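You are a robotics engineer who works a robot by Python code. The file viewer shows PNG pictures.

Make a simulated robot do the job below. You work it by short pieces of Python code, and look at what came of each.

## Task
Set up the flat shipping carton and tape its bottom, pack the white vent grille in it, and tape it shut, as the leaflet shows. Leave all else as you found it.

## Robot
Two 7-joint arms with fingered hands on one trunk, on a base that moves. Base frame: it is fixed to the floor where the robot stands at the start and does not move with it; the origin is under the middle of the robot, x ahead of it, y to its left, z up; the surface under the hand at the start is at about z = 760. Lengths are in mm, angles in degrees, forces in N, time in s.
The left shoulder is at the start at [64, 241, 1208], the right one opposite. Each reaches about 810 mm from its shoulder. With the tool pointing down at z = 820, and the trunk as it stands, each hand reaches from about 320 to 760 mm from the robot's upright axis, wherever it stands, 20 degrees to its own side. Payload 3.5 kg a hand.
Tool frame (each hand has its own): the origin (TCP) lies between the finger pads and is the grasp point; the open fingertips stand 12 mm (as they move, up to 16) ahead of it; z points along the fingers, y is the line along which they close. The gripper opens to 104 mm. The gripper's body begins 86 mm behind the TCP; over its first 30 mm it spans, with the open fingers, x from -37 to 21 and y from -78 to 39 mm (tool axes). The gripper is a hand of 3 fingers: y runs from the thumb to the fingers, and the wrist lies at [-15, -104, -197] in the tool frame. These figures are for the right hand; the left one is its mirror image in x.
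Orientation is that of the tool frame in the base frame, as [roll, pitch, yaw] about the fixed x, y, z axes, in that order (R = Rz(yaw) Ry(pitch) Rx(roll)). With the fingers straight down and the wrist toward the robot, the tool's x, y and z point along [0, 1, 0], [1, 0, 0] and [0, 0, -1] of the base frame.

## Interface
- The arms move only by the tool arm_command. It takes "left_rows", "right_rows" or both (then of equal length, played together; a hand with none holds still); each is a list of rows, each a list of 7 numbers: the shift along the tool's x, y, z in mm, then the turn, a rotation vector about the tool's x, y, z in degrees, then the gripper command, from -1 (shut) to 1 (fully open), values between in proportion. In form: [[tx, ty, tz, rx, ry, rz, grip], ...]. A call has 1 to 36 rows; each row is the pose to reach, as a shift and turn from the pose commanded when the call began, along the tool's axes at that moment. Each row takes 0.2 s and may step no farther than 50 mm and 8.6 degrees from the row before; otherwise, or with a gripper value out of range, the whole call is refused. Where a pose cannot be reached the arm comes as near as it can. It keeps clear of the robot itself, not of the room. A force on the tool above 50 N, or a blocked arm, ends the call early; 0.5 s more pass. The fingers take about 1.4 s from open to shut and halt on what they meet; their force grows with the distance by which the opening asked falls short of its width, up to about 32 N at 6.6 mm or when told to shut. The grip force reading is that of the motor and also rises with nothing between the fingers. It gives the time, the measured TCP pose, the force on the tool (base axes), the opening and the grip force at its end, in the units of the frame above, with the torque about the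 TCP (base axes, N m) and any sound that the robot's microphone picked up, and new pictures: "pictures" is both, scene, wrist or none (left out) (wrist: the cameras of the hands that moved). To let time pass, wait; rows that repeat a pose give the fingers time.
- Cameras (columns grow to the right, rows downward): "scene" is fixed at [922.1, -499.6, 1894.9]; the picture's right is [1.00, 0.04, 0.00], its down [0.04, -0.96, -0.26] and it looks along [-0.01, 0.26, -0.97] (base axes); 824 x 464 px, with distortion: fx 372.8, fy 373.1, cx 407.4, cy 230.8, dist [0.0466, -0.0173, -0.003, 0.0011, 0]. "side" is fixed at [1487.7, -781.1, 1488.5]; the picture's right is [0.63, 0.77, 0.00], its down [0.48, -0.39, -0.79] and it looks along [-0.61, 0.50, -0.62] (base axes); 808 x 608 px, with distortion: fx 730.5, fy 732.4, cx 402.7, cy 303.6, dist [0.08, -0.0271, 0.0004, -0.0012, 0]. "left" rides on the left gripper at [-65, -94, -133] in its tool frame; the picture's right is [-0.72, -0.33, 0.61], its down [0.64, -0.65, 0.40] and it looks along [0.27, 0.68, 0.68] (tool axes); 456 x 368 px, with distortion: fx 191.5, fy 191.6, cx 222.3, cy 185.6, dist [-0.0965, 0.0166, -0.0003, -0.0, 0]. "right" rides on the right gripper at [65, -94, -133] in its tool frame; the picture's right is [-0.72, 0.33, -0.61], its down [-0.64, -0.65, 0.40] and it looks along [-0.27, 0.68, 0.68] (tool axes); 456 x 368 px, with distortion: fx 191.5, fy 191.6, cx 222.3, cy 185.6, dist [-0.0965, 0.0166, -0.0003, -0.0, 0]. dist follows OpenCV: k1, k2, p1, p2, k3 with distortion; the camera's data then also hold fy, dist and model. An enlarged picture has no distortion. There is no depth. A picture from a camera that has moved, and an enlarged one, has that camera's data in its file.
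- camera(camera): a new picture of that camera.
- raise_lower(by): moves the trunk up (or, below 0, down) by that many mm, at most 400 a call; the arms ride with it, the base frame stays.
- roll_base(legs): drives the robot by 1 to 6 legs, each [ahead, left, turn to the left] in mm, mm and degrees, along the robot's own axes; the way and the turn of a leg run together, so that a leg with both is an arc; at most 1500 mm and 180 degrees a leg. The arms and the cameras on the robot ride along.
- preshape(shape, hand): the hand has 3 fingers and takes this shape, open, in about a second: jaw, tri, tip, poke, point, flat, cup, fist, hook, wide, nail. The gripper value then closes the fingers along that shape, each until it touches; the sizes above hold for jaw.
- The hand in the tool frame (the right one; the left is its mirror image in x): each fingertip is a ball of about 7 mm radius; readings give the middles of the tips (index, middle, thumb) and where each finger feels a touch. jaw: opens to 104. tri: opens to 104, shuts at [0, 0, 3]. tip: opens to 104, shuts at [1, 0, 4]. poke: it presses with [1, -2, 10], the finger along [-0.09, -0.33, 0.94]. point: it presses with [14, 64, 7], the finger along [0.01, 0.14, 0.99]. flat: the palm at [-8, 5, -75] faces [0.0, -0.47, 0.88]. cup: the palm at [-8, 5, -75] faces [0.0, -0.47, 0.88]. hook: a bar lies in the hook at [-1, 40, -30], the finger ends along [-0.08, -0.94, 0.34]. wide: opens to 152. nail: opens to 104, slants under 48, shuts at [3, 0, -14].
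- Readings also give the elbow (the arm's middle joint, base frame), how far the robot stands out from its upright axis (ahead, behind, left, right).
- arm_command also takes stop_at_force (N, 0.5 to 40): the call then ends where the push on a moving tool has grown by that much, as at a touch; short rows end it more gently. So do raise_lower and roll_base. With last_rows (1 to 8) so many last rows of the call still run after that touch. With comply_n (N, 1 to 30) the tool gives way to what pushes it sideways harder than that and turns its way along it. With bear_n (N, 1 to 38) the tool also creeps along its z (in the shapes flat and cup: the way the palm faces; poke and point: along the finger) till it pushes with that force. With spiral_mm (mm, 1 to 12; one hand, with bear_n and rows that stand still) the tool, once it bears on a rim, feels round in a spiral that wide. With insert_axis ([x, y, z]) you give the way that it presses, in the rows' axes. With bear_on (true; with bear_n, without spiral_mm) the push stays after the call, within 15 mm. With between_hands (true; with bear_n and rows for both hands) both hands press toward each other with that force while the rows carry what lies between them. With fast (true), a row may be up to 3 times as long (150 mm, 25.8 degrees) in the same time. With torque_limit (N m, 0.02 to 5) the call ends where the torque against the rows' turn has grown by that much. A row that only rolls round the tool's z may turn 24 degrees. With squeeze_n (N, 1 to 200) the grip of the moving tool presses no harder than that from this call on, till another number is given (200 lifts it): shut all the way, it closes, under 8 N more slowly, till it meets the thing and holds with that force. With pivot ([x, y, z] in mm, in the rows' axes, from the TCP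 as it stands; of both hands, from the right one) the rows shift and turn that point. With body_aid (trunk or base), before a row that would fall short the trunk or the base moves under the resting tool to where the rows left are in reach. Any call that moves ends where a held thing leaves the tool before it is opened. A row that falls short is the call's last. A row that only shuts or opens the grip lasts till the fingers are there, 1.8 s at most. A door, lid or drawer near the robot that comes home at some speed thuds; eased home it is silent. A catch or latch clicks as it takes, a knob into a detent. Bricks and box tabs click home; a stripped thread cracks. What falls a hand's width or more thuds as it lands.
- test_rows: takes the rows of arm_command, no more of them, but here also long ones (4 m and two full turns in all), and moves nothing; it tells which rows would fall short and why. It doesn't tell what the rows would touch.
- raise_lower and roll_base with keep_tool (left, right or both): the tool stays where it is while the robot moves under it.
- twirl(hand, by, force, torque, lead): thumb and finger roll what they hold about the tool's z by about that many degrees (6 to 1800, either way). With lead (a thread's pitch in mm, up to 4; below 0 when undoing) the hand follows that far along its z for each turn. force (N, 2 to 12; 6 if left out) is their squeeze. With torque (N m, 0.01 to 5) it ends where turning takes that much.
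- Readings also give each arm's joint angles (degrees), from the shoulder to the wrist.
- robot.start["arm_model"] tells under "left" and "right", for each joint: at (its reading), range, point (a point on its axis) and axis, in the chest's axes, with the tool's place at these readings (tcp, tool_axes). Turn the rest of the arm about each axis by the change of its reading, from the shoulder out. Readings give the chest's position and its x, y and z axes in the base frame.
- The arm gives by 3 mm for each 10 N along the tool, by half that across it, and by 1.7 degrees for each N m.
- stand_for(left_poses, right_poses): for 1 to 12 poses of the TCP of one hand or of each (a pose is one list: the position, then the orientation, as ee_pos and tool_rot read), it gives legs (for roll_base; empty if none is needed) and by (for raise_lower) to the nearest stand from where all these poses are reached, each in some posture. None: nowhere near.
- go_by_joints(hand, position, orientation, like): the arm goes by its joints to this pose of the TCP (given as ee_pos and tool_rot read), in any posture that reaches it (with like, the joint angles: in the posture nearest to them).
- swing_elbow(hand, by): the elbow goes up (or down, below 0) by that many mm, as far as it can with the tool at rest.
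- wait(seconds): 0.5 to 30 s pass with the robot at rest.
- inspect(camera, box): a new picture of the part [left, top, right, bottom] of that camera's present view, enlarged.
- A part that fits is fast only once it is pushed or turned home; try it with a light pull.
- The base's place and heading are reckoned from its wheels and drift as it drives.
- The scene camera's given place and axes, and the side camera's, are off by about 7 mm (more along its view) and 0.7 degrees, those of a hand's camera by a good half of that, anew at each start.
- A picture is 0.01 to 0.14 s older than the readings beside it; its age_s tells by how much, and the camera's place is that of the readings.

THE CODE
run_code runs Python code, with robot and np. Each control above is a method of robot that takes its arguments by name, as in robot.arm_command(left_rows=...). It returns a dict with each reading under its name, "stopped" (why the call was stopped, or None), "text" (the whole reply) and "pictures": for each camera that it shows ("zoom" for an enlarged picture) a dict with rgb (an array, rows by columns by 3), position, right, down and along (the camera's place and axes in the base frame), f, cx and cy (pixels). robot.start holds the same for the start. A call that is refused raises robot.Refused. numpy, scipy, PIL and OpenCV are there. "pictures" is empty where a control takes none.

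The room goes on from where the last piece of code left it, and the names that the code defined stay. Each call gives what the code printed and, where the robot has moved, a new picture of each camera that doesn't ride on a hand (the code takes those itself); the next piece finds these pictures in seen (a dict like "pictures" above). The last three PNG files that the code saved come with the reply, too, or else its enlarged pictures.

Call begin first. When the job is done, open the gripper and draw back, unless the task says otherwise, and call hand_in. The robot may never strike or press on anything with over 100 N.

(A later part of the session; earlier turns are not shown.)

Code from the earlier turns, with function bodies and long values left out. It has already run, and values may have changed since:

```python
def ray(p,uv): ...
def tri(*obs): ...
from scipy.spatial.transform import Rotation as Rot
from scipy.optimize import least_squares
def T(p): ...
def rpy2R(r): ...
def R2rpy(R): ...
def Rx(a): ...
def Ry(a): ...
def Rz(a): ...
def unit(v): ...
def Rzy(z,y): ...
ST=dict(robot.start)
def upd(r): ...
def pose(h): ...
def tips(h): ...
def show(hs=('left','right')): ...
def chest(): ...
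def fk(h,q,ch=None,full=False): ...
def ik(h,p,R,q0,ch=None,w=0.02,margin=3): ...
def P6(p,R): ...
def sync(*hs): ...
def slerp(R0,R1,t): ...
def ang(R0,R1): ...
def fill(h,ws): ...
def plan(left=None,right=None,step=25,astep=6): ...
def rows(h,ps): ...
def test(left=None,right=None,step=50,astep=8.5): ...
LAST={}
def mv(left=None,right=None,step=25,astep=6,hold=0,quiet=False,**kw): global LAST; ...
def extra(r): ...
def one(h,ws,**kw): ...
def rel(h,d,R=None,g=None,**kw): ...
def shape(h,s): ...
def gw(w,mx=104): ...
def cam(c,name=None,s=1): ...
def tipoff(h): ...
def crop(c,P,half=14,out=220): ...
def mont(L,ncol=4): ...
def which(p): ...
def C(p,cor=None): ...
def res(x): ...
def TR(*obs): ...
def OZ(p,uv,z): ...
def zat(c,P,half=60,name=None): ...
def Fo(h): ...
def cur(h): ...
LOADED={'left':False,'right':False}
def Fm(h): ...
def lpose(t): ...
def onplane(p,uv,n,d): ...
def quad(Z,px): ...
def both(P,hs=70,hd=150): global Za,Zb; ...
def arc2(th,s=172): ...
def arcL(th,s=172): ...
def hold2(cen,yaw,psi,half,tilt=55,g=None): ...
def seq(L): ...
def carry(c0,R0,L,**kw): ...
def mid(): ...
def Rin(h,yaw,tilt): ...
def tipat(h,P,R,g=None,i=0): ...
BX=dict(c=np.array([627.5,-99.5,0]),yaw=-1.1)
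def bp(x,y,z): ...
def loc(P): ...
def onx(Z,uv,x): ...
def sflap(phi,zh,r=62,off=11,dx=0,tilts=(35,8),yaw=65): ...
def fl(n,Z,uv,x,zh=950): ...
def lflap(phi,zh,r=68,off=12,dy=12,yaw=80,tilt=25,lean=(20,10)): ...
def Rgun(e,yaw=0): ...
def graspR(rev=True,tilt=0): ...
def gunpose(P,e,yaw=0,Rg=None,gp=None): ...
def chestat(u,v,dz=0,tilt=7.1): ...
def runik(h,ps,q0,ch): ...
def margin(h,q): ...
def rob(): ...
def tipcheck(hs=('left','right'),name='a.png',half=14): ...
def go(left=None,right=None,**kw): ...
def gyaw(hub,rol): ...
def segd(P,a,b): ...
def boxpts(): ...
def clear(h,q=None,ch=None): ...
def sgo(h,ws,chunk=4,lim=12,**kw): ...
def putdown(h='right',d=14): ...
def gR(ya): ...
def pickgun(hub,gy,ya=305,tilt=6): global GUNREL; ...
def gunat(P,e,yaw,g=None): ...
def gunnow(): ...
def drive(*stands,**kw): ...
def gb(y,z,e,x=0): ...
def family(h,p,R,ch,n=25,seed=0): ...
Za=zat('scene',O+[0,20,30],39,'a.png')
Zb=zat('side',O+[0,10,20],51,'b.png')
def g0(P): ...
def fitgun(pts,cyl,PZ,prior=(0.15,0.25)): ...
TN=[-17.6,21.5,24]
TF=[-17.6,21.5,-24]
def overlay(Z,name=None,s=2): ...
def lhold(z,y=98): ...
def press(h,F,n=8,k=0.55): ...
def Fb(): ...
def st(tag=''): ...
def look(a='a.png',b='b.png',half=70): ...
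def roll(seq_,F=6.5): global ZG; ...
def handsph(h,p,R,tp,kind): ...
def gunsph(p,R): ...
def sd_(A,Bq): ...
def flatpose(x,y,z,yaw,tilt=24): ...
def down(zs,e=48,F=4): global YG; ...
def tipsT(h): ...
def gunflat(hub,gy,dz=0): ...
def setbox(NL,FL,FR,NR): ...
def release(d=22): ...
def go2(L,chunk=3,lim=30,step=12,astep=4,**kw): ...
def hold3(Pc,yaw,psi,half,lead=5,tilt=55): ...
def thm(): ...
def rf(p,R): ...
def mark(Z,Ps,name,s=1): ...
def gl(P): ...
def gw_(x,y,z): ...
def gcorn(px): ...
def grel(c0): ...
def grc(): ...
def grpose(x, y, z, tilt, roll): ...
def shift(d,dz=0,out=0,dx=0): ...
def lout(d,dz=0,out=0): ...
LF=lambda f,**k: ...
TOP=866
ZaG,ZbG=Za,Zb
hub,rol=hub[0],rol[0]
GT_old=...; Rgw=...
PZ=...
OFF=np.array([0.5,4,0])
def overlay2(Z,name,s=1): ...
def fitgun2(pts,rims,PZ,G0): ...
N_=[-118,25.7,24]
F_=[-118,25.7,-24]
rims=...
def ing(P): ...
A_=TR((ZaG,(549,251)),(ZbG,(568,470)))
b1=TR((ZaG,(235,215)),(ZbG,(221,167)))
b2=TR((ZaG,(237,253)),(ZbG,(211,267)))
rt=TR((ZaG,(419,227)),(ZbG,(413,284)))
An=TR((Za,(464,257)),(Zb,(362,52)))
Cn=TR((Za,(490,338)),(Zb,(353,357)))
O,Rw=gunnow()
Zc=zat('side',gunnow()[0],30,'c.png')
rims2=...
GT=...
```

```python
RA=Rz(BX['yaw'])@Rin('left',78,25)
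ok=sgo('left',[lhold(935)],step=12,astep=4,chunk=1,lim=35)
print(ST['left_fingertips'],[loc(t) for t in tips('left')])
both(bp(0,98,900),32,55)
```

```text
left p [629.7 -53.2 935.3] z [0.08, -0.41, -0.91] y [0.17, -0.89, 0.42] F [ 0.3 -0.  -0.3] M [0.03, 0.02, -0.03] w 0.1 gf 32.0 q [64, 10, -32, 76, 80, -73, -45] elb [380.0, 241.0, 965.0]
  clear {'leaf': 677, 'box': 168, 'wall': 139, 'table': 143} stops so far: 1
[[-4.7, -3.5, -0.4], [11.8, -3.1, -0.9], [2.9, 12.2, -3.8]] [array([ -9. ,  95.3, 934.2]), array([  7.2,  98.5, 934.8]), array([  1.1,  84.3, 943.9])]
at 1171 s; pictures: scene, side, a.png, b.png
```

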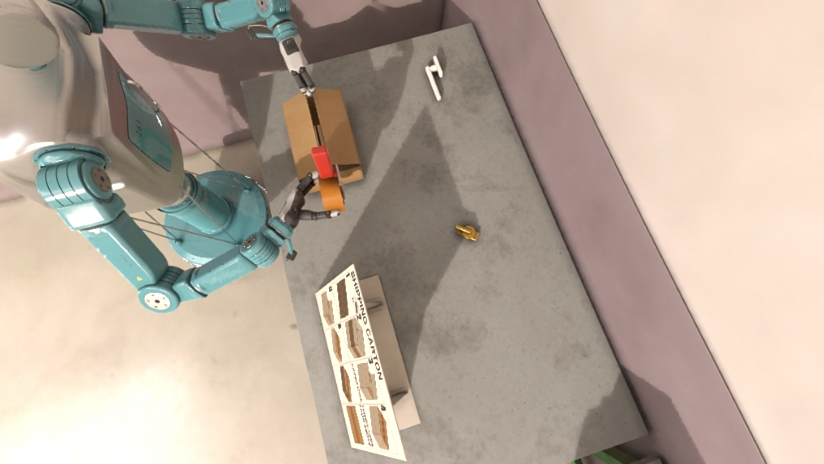

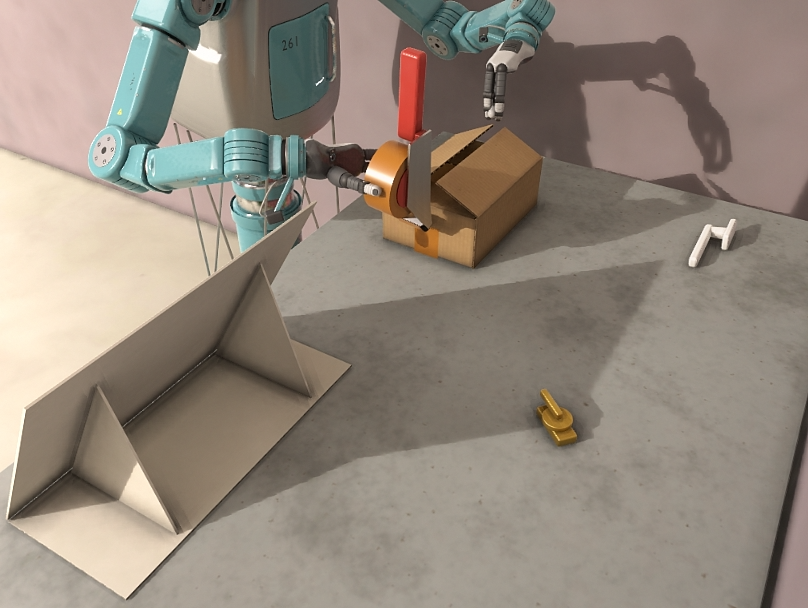

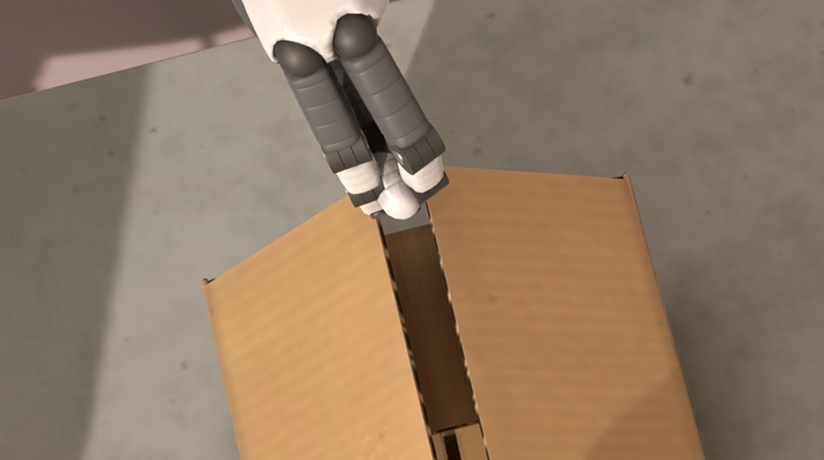

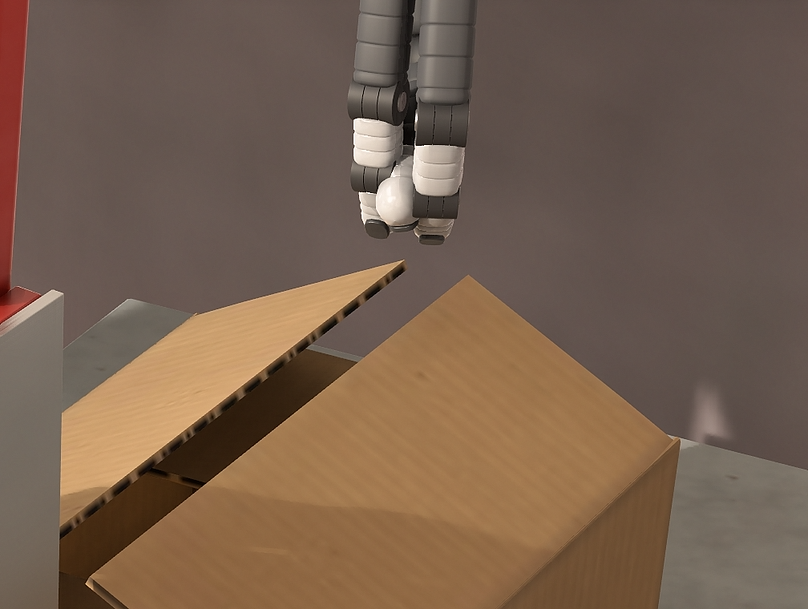

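```python
e1=loc(OZ(Za,(383,235),905)+OFF);e2=loc(OZ(Za,(433,222),905)+OFF);print(e1,e2,loc(OZ(Zb,(403,261),905)+OFF),loc(OZ(Zb,(469,275),905)+OFF))
xc=(e1[0]+e2[0])/2;print(xc)
tl=tips('left')[:2].mean(0);dx=xc-loc(tl)[0]
p,R=pose('left');p=p+Rz(BX['yaw'])@[dx,0,0]
go(left=[(p+[0,0,-15],R)],step=5,hold=1,quiet=True);print([loc(t) for t in tips('left')])
LOADED['left']=True
go(left=[(p+[0,0,-42],R)],step=3,hold=2,stop_at_force=14);print([loc(t) for t in tips('left')])
both(bp(0,98,890),32,55)
```

```text
[-11.   99.4 905. ] [ 10.  100.1 905. ] [-11.4 123.5 905. ] [ 12.6 125.7 905. ]
-0.5243954061828289
[array([ -8.1,  95.3, 920.2]), array([  8.1,  98.6, 920.8]), array([  2. ,  84.4, 929.9])]
   stops so far: 1
left p [630.5 -51.5 896.8] z [0.08, -0.42, -0.91] y [0.17, -0.89, 0.42] F [ 3.  -0.5  3.8] M [0.03, 0.01, -0.03] w 0.1 gf 32.1 q [60, 10, -32, 73, 80, -70, -51] elb [368.0, 237.0, 949.0]
[array([ -8.2,  96.9, 895.7]), array([  8. , 100.2, 896.4]), array([  1.8,  86. , 905.4])]
at 1175 s; pictures: scene, side, a.png, b.png
```

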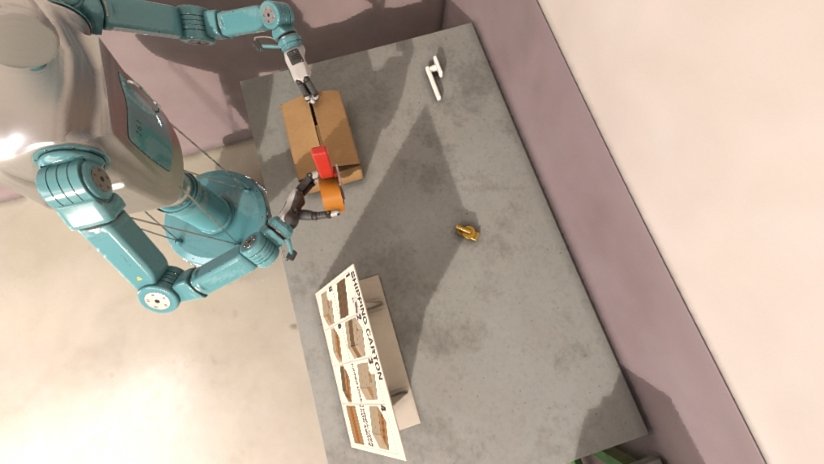

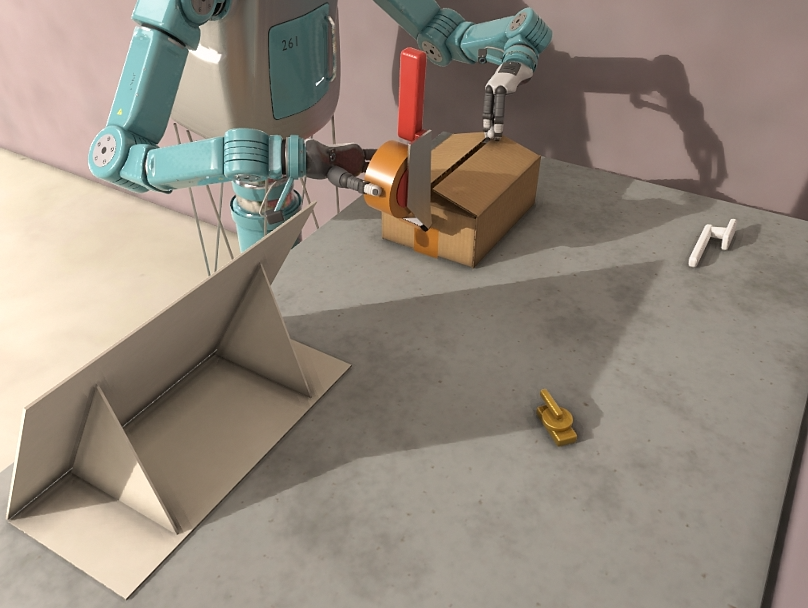

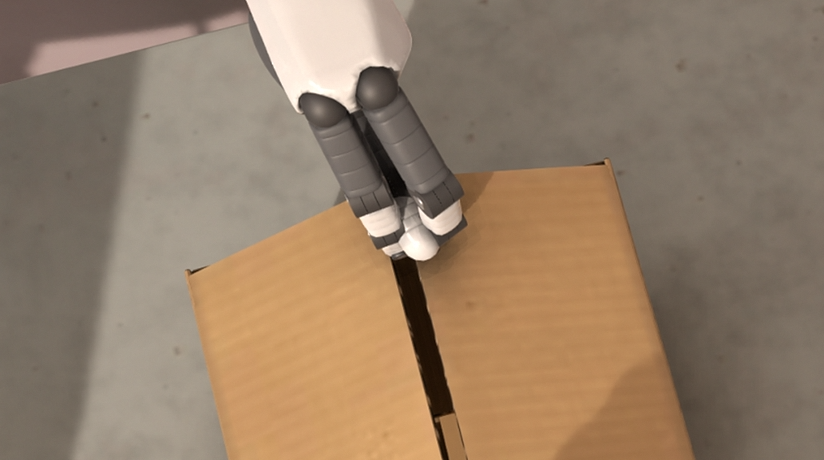

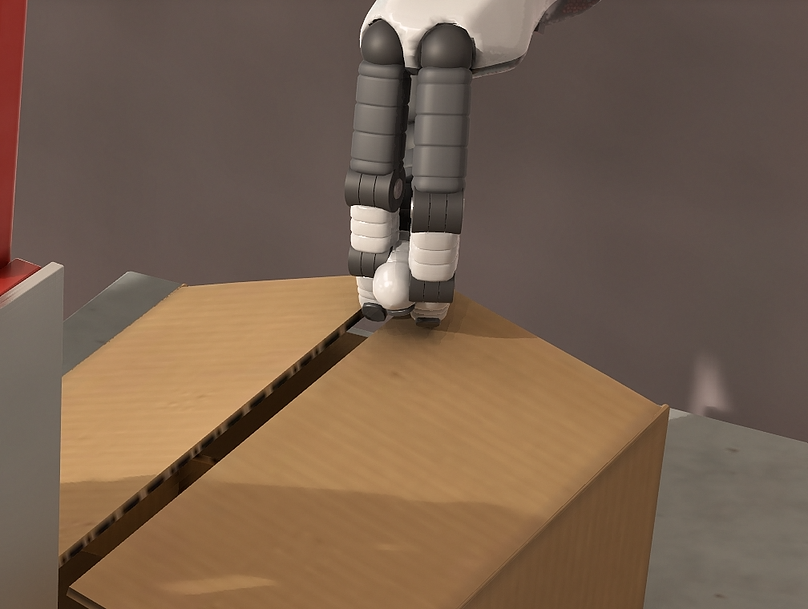

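```python
p,R=cur('left')[:2]
go(left=[(p+[-1.5,0,-19],R)],step=2.5,hold=3,stop_at_force=12);print([loc(t) for t in tips('left')])
press('left',12);print([loc(t) for t in tips('left')])
both(bp(0,0,850),55,100)
```

```text
stops so far: 1 | stopped in row 6 (left hand): the force on the tool changed by as much as was asked; the commanded pose now lies on the row's line, as far along as the tool got
left p [632.1 -52.  895.1] z [0.08, -0.42, -0.9] y [0.17, -0.89, 0.43] F [0.1 2.  3.2] M [-0.02, 0.03, 0.0] w 0.1 gf 31.7 q [60, 10, -32, 73, 80, -70, -51] elb [368.0, 237.0, 951.0]
  STOPPED: stopped in row 6 (left hand): the force on the tool changed by as much as was asked; the commanded pose now lies on the row's line, as far along as the tool got
[array([ -6.7,  96.5, 893.9]), array([  9.1, 100.9, 893.8]), array([  3.4,  85.7, 903.8])]
left [631.9 -52.2 894.1] [ 4.2 -0.1 11.6]
[array([ -6.8,  96.3, 892.9]), array([  8.9, 100.7, 892.8]), array([  3.2,  85.4, 902.8])]
at 1180 s; pictures: scene, side, a.png, b.png
```

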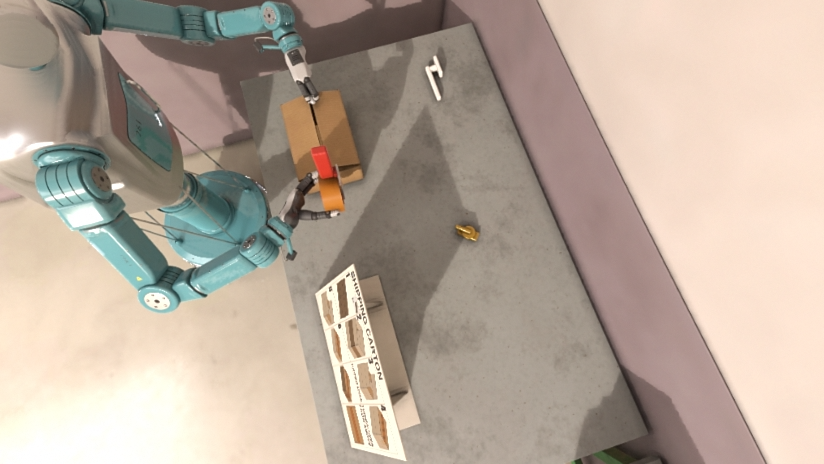

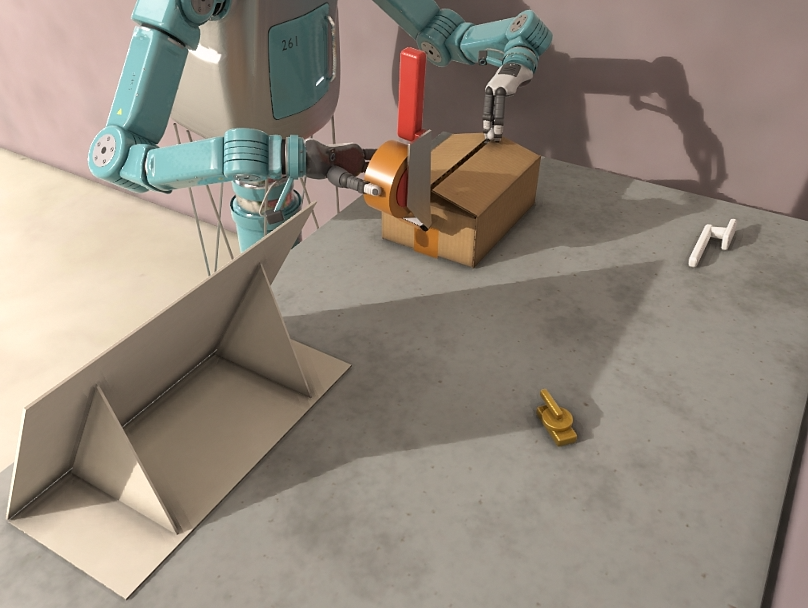

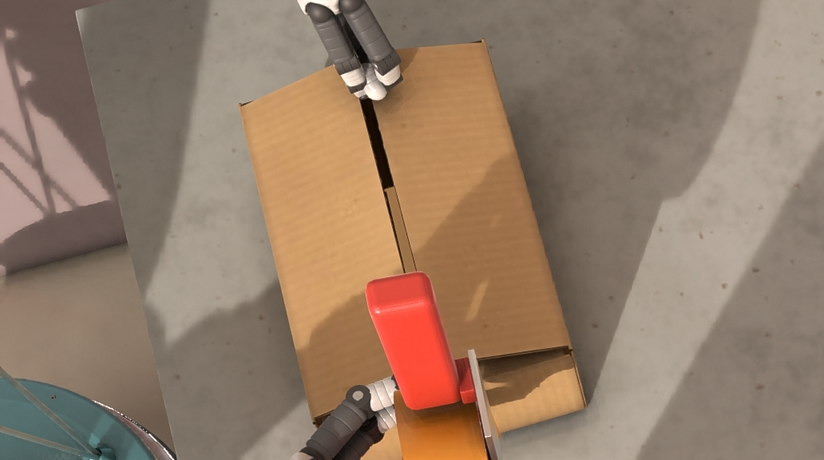

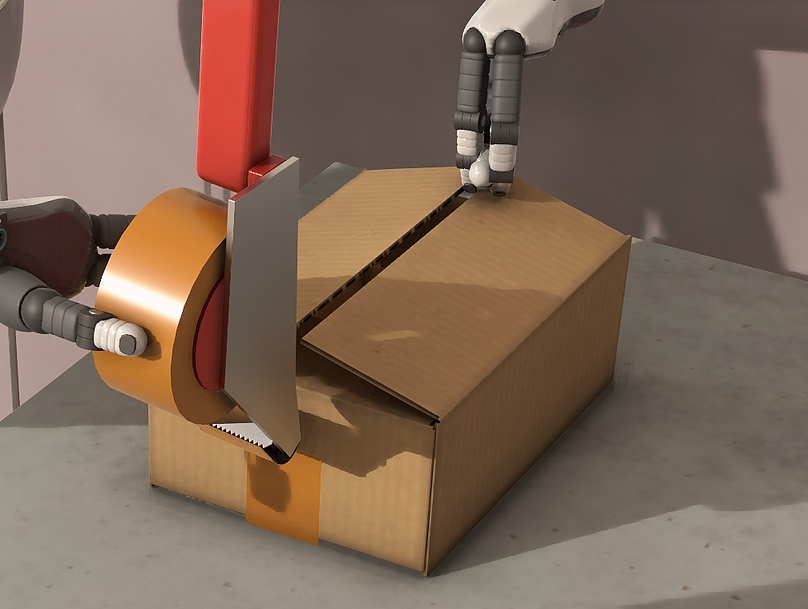

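```python
rel('left',[0,0,30],step=4,quiet=True);LOADED['left']=False;sync('left')
rel('left',[0,0,35],step=10,quiet=True)
shape('left','fist');print(ST['left_fingertips'],ST['left_gripper_width'])
mv(left=(None,None,-1),hold=6);print(ST['left_fingertips'])
p,R=pose('left');both(p-30*R[:,2],32,55)
Zl=cam('left','c.png',2)
```

```text
[[-5.2, -4.6, -53.9], [10.6, -7.9, -54.3], [-20.9, 21.7, -20.0]] 0.1
   stops so far: 1
left p [629.7 -51.1 952.2] z [0.08, -0.42, -0.91] y [0.17, -0.89, 0.42] F [0.4 0.4 0.2] M [0.01, -0.01, 0.0] w 0.1 gf 0.0 q [66, 11, -33, 76, 82, -73, -44] elb [381.0, 242.0, 974.0]
[[-5.3, -5.6, -58.6], [9.6, -6.7, -57.2], [-20.2, 17.6, -19.6]]
at 1186 s; pictures: scene, side, a.png, b.png, c.png
```

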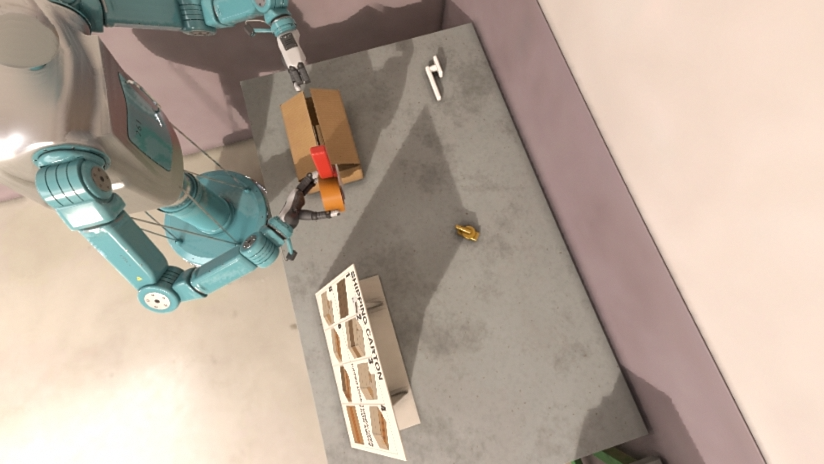

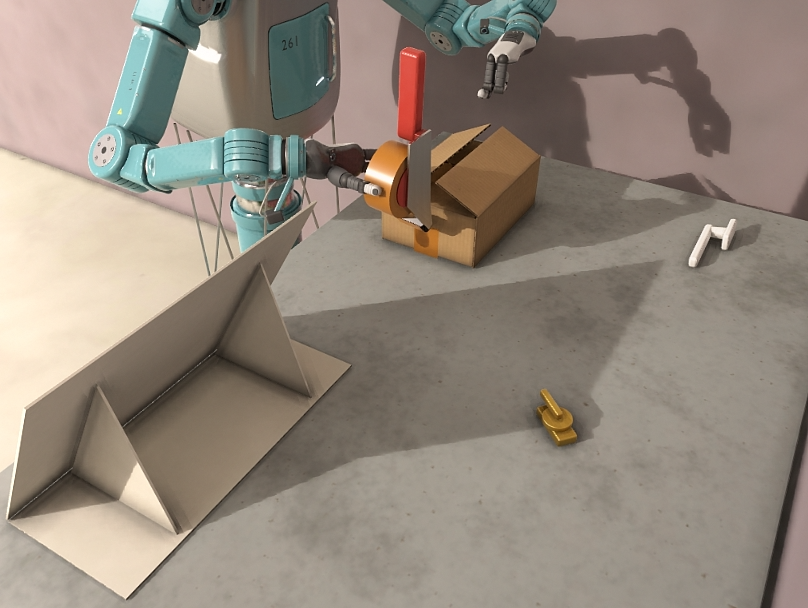

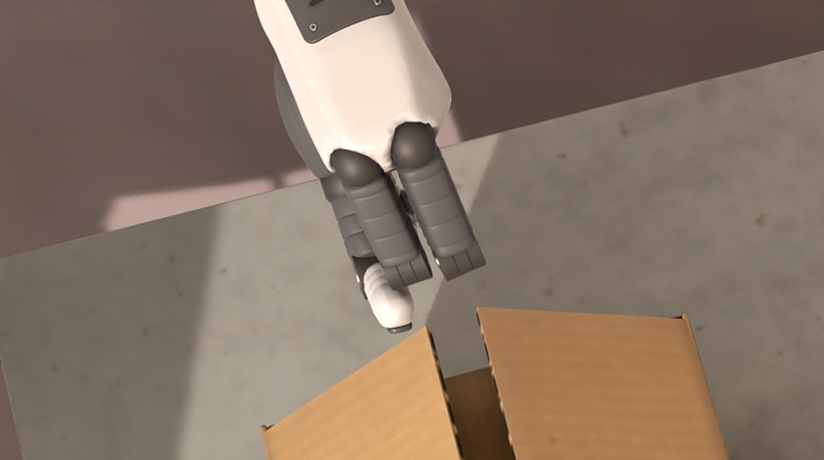

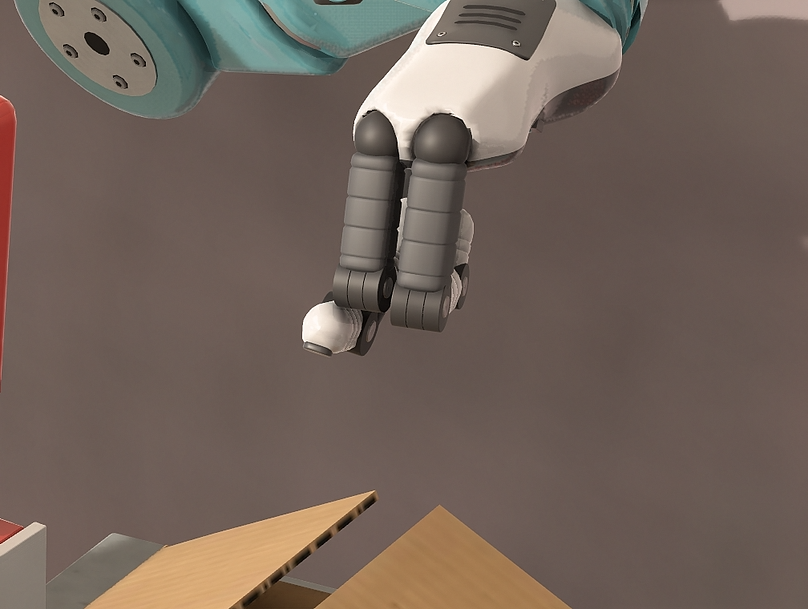

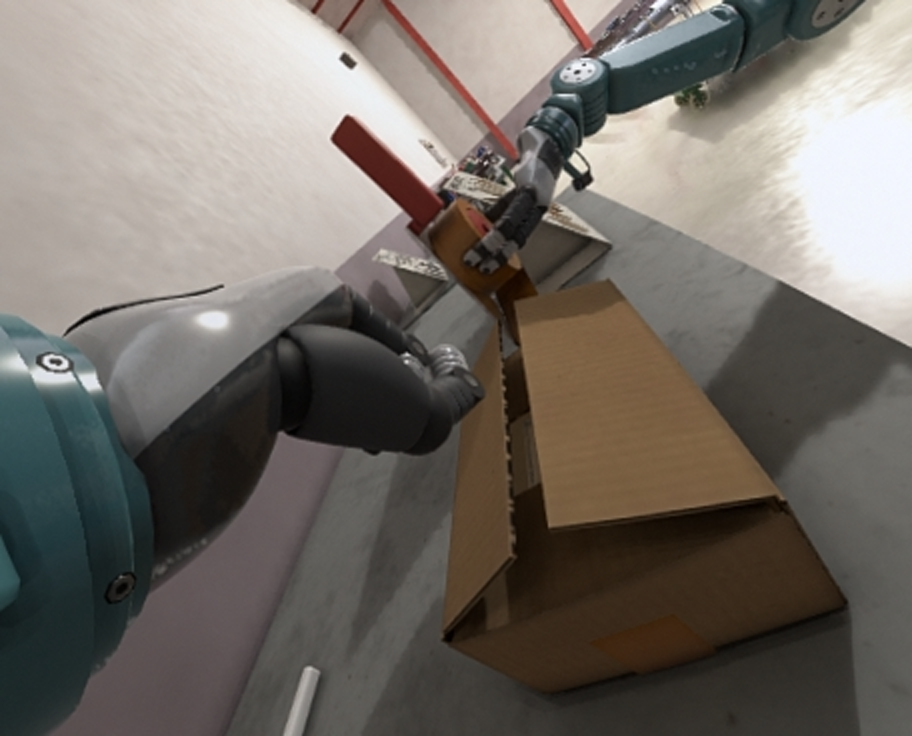

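```python
p,R=pose('left')
for n,a,b in [('midPIP',(461,266),(418,308)),('idxPIP',(408,272),(356,288)),('thumb',(394,311),(325,327))]:
    P_,e_=TR((Za,a),(Zb,b));print(n,R.T@(P_+OFF-p),e_)
rel('left',[0,0,25],step=10,quiet=True)
shape('left','hook');print(ST['left_fingertips'])
mv(left=(None,None,-1),hold=7);print(ST['left_fingertips'])
p,R=pose('left');both(p-40*R[:,2],35,60)
```

```text
midPIP [ 12.1  27.5 -27.7] [1.2, 1.2]
idxPIP [ -8.2  25.6 -31.8] [0.2, 0.2]
thumb [-18.1  20.9 -18.3] [0.7, 0.7]
[[-7.6, 33.5, -16.4], [10.7, 39.8, -8.6], [-49.9, 49.5, -43.1]]
   stops so far: 1
left p [631.3 -51.6 977.4] z [0.08, -0.42, -0.91] y [0.17, -0.89, 0.42] F [0.3 0.6 0. ] M [0.02, -0.02, -0.01] w 0.0 gf 31.9 q [69, 11, -32, 76, 82, -74, -41] elb [393.0, 243.0, 987.0]
[[-7.6, -0.2, -65.2], [9.8, -2.7, -66.4], [-39.0, 52.7, -44.4]]
at 1192 s; pictures: scene, side, a.png, b.png
```

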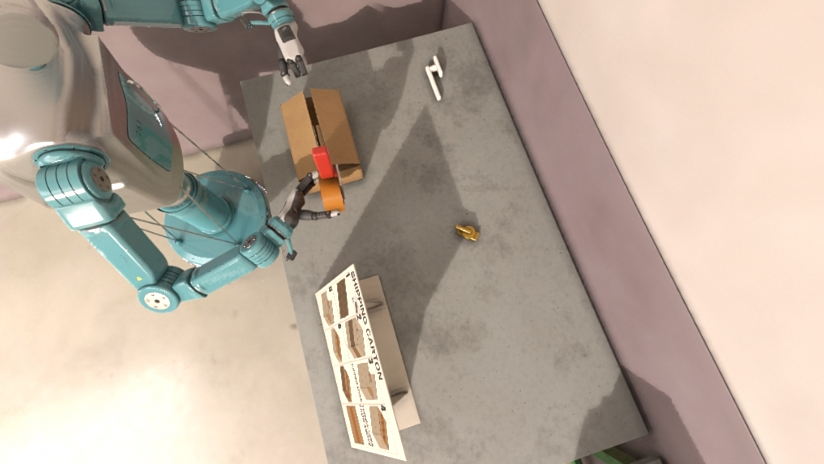

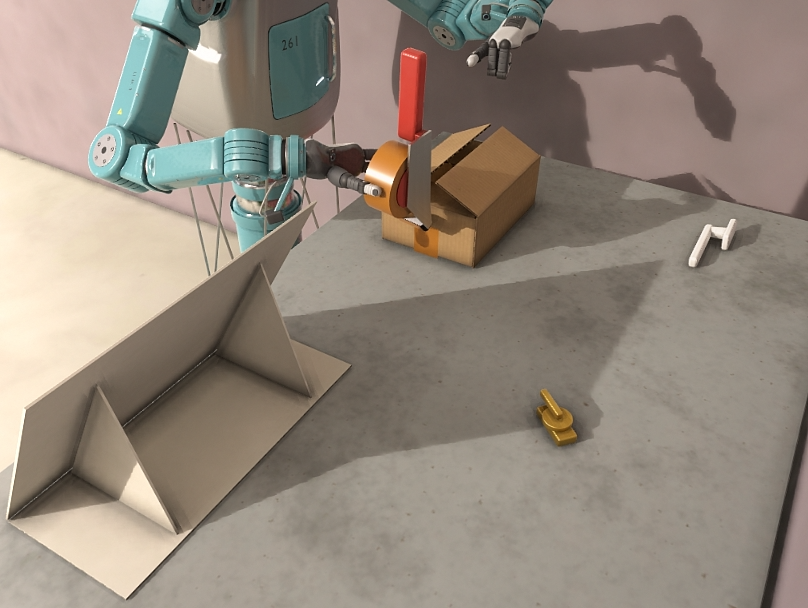

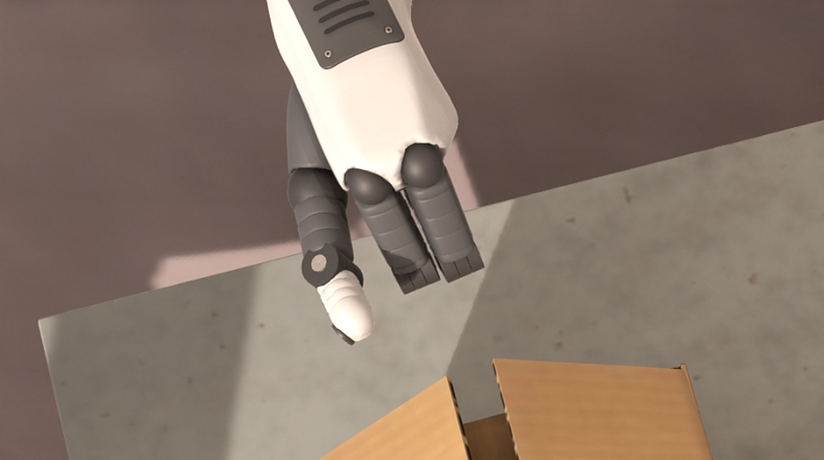

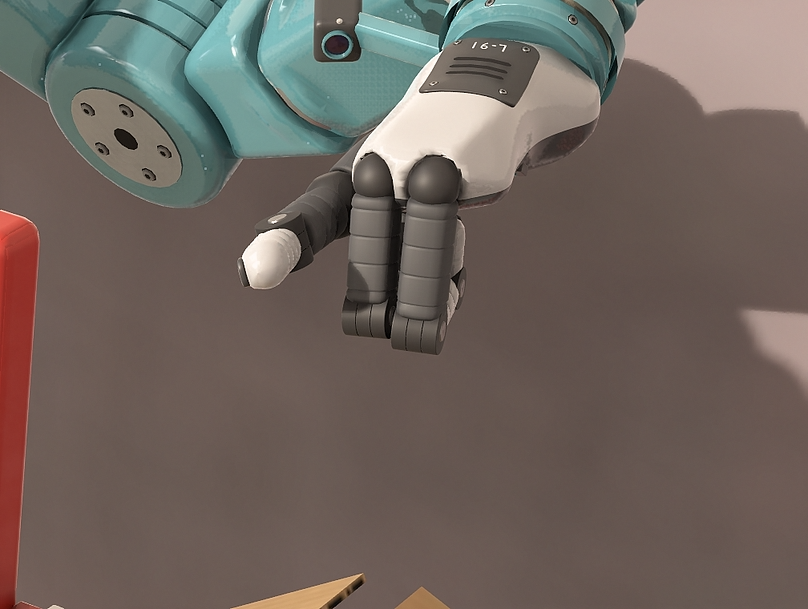

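```python
K={}
for n,a,b in [('mid',(461,263),(419,333)),('idx',(416,275),(367,317))]:
    P_,e_=TR((Za,a),(Zb,b));K[n]=R.T@(P_+OFF-p);print(n,K[n],e_,loc(P_+OFF))
KC=(K['mid']+K['idx'])/2
RK=Rz(BX['yaw'])@Rin('left',84,25)
def kn(x,y,z): return (bp(x,y,z)-RK@KC,RK)
ok=sgo('left',[kn(-6,100,924)],step=10,astep=3,chunk=1,lim=35)
both(bp(0,98,900),26,45)
```

```text
mid [ 12.7  17.9 -30.6] [0.7, 0.7] [  11.    94.  1012.7]
idx [ -6.1  18.9 -33.5] [0.5, 0.5] [  -7.5   90.5 1015.7]
left p [622.  -46.8 885.6] z [0.03, -0.42, -0.91] y [0.08, -0.9, 0.42] F [ 0.6  0.2 -0.2] M [-0.04, 0.01, 0.02] w 0.0 gf 32.9 q [62, 10, -33, 69, 85, -74, -58] elb [368.0, 239.0, 957.0]
  clear {'leaf': 683, 'box': 137, 'wall': 140, 'table': 133} stops so far: 1
at 1199 s; pictures: scene, side, a.png, b.png
```

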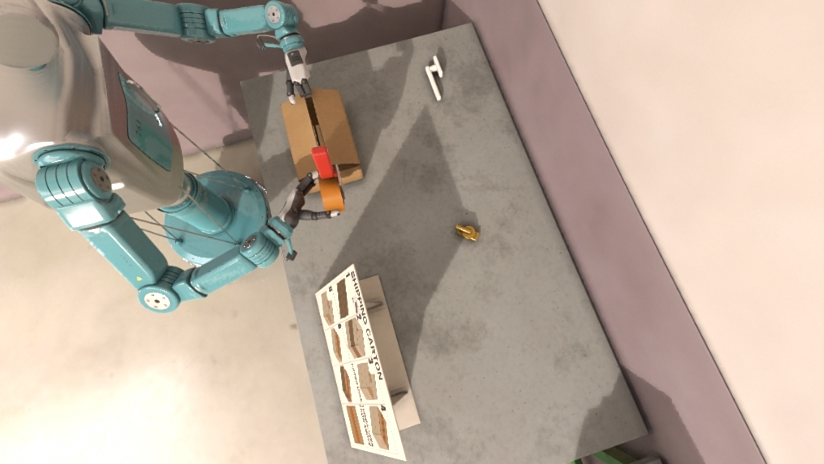

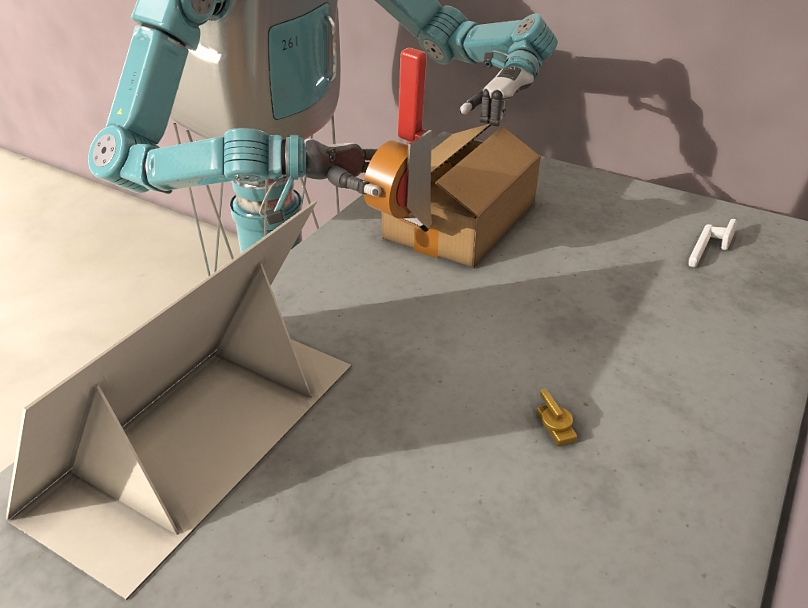

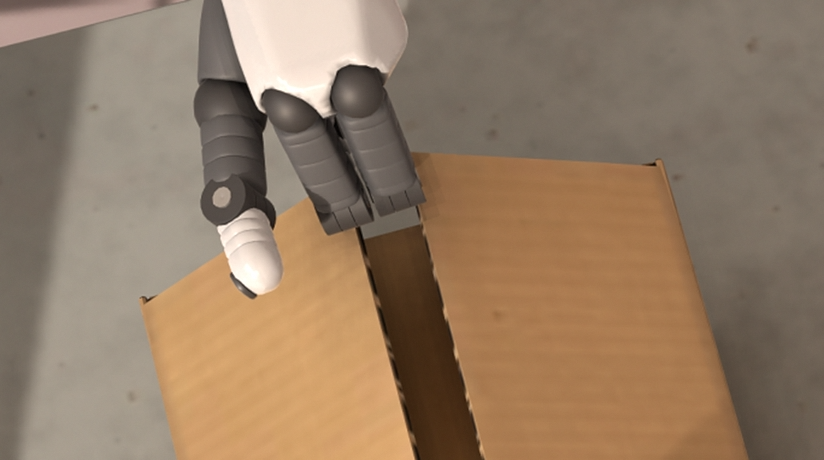

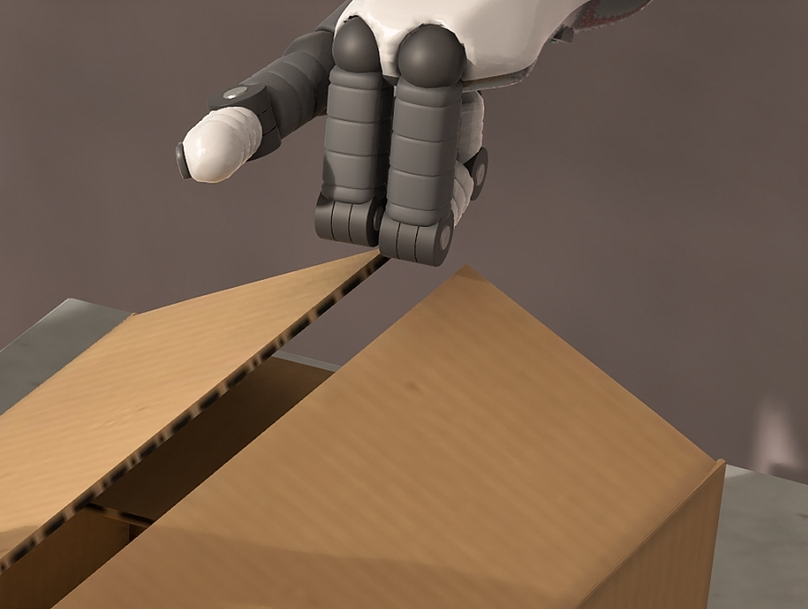

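```python
k1=loc(TR((Za,(345,216)),(Zb,(348,221)))[0]+OFF);k2=loc(TR((Za,(398,198)),(Zb,(414,241)))[0]+OFF)
e1=loc(OZ(Za,(358,240),905)+OFF);e2=loc(OZ(Za,(424,222),905)+OFF);print(k1,k2,e1,e2)
xk=-6+((e1[0]+e2[0])/2-(k1[0]+k2[0])/2);print(xk)
RK=Rz(BX['yaw'])@Ry(-6)@Rin('left',84,25)
go(left=[kn(xk,100,920)],step=3,astep=2,hold=1,quiet=True)
LOADED['left']=True
for z in range(916,872,-4):
    mv(left=kn(xk,100,z),step=2,hold=3,quiet=True,stop_at_force=12)
    f=Rz(-BX['yaw'])@Fm('left');print(z,round(xk,1),f,loc(pose('left')[0]+pose('left')[1]@KC))
    if LAST['stopped'] or f[2]>11:break
    xk+=np.clip(f[0]*0.5,-1.5,1.5)
both(bp(0,98,880),30,50)
```

```text
[-17.1  97.2 922.5] [  0.9 102.  919.2] [-17.2  99.7 905. ] [  5.4 100.7 905. ]
-3.774562943648289
916 -3.8 [0.4 0.1 0.2] [ -2.1 102.6 917.2]
912 -3.6 [-0.1 -0.  -0.1] [ -1.4 100.8 913.5]
908 -3.6 [ 0.5 -0.2  1.7] [ -2.  104.2 909.3]
904 -3.4 [2.5 0.2 3.6] [ -0.7 104.1 906.4]
900 -2.1 [2.1 0.  3.8] [  0.5 103.7 903.2]
896 -1.0 [2.  0.3 3.5] [  2.6 103.1 897.4]
892 -0.0 [2.8 1.8 5.3] [  0.2 104.5 894.9]
888 1.4 [-0.   1.2  6.1] [  2.2 102.9 891.4]
884 1.3 [3.5 1.6 4.9] [  3.9 102.8 888.8]
880 2.8 [1.1 1.1 3.8] [  5.2 102.  882.4]
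876 3.4 [2.  0.  5.3] [  6.5 103.2 879.3]
at 1215 s; pictures: scene, side, a.png, b.png
```

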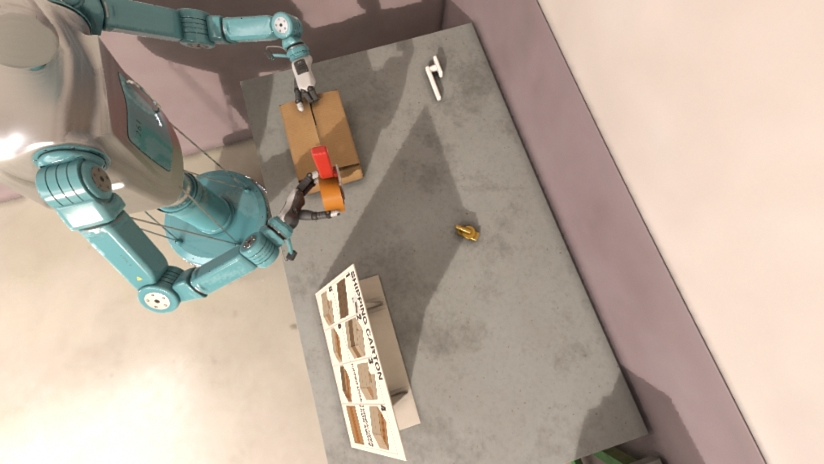

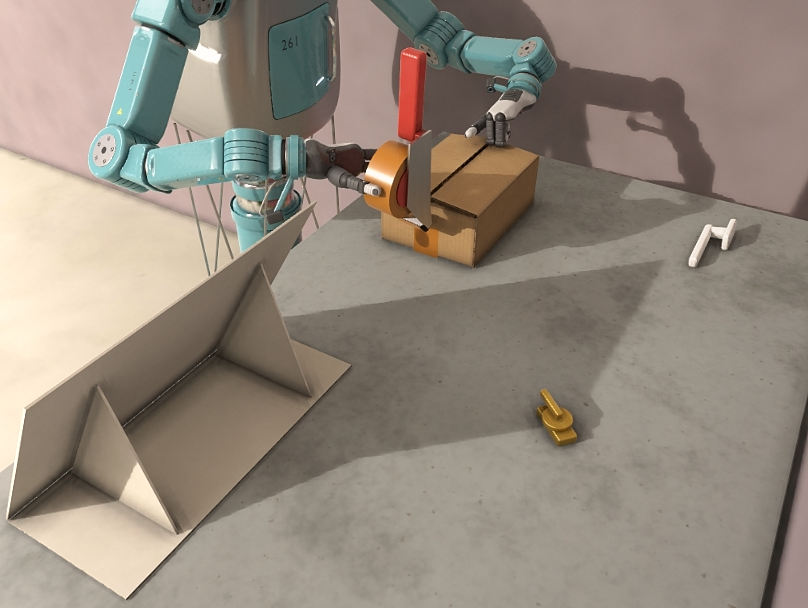

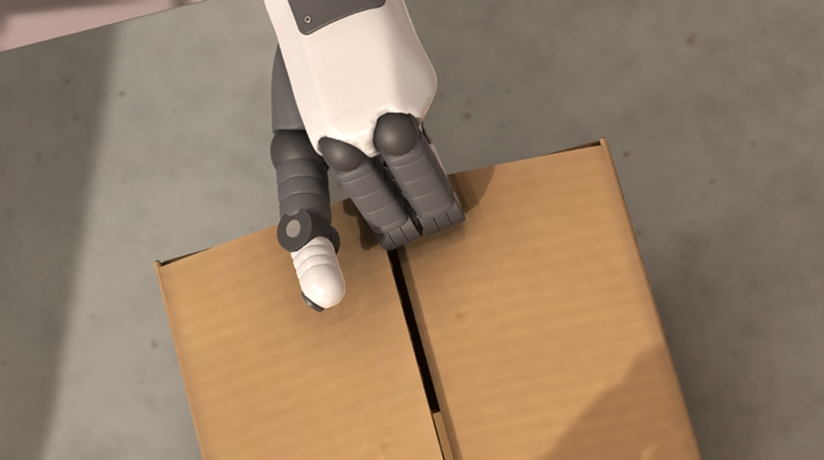

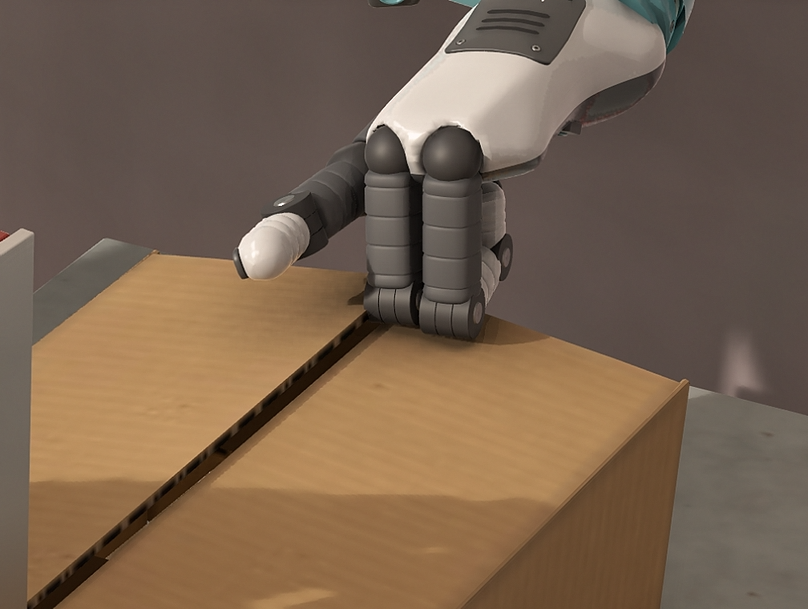

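```python
p,R=cur('left')[:2];KI=K['idx'];PI=p+R@KI;th=np.array(ST['left_fingertips'][2]);print(th,loc(PI))
def kpose(roll,tilt,d=(0,0,0),yaw=84):
    R_=Rz(BX['yaw'])@Ry(-roll)@Rin('left',yaw,tilt);return (PI+np.array(d)-R_@KI,R_)
for ro,ti in((6,25),(14,15),(20,12),(24,10),(27,10)):
    p_,R_=kpose(ro,ti);print(ro,ti,Rz(-BX['yaw'])@(R_@(th-KI)),'wrist',loc(p_+R_@[15,-104,-197]),'cam',loc(p_+R_@[-65,-94,-133]))
for ro,ti in((10,19),(14,14),(17,12),(20,11),(23,10)):
    if go(left=kpose(ro,ti),step=4,astep=2,hold=3,quiet=True,stop_at_force=10) is None:break
    f=Rz(-BX['yaw'])@Fm('left');print(ro,ti,f,loc(tips('left')[2]),clear('left')['wall'],extra(LAST))
    if LAST['stopped'] or f[2]>12:break
both(bp(0,98,880),30,50)
```

```text
[-38.   53.1 -44.1] [ -6.1  99.2 876.6]
6 25 [-31.3 -29.7  20.9] wrist [-14.  280.9 972.5] cam [-83.7 236.6 911.1]
14 15 [-32.3 -33.4  11.6] wrist [ -32.5  261.5 1000. ] cam [-92.7 227.1 923.9]
20 12 [-32.7 -34.4   6.7] wrist [ -47.4  254.7 1004.5] cam [-99.2 223.4 921.3]
24 10 [-32.6 -35.    3.4] wrist [ -58.   250.  1006.4] cam [-103.7  220.8  918.9]
27 10 [-32.7 -35.    1.7] wrist [ -64.7  250.  1003.5] cam [-105.8  220.8  913.7]
10 19 [1.5 0.4 3.9] [-35.5  69.9 895.7] 140 left_touch: [[-10.3, 10.8, -30.5], -, -] | stops so far: 1
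14 14 [ 1.9 -0.   4.4] [-35.3  67.3 890.7] 135 left_touch: [[-11.4, 10.8, -32.6], -, -] | stops so far: 1
17 12 [ 2.5 -0.1  4.5] [-36.8  67.9 887. ] 131 left_touch: [[-11.1, 10.6, -33.1], -, -] | stops so far: 1
20 11 [2.8 0.2 4.9] [-36.4  66.6 884.5] 128 left_touch: [[-12.0, 11.0, -33.7], -, -] | stops so far: 1
23 10 [1.3 0.5 5.1] [-41.4  67.4 879.8] 126 left_touch: [[-11.3, 13.6, -29.1], -, [-49.1, 54.2, -34.2]] | stops so far: 1
at 1222 s; pictures: scene, side, a.png, b.png
```

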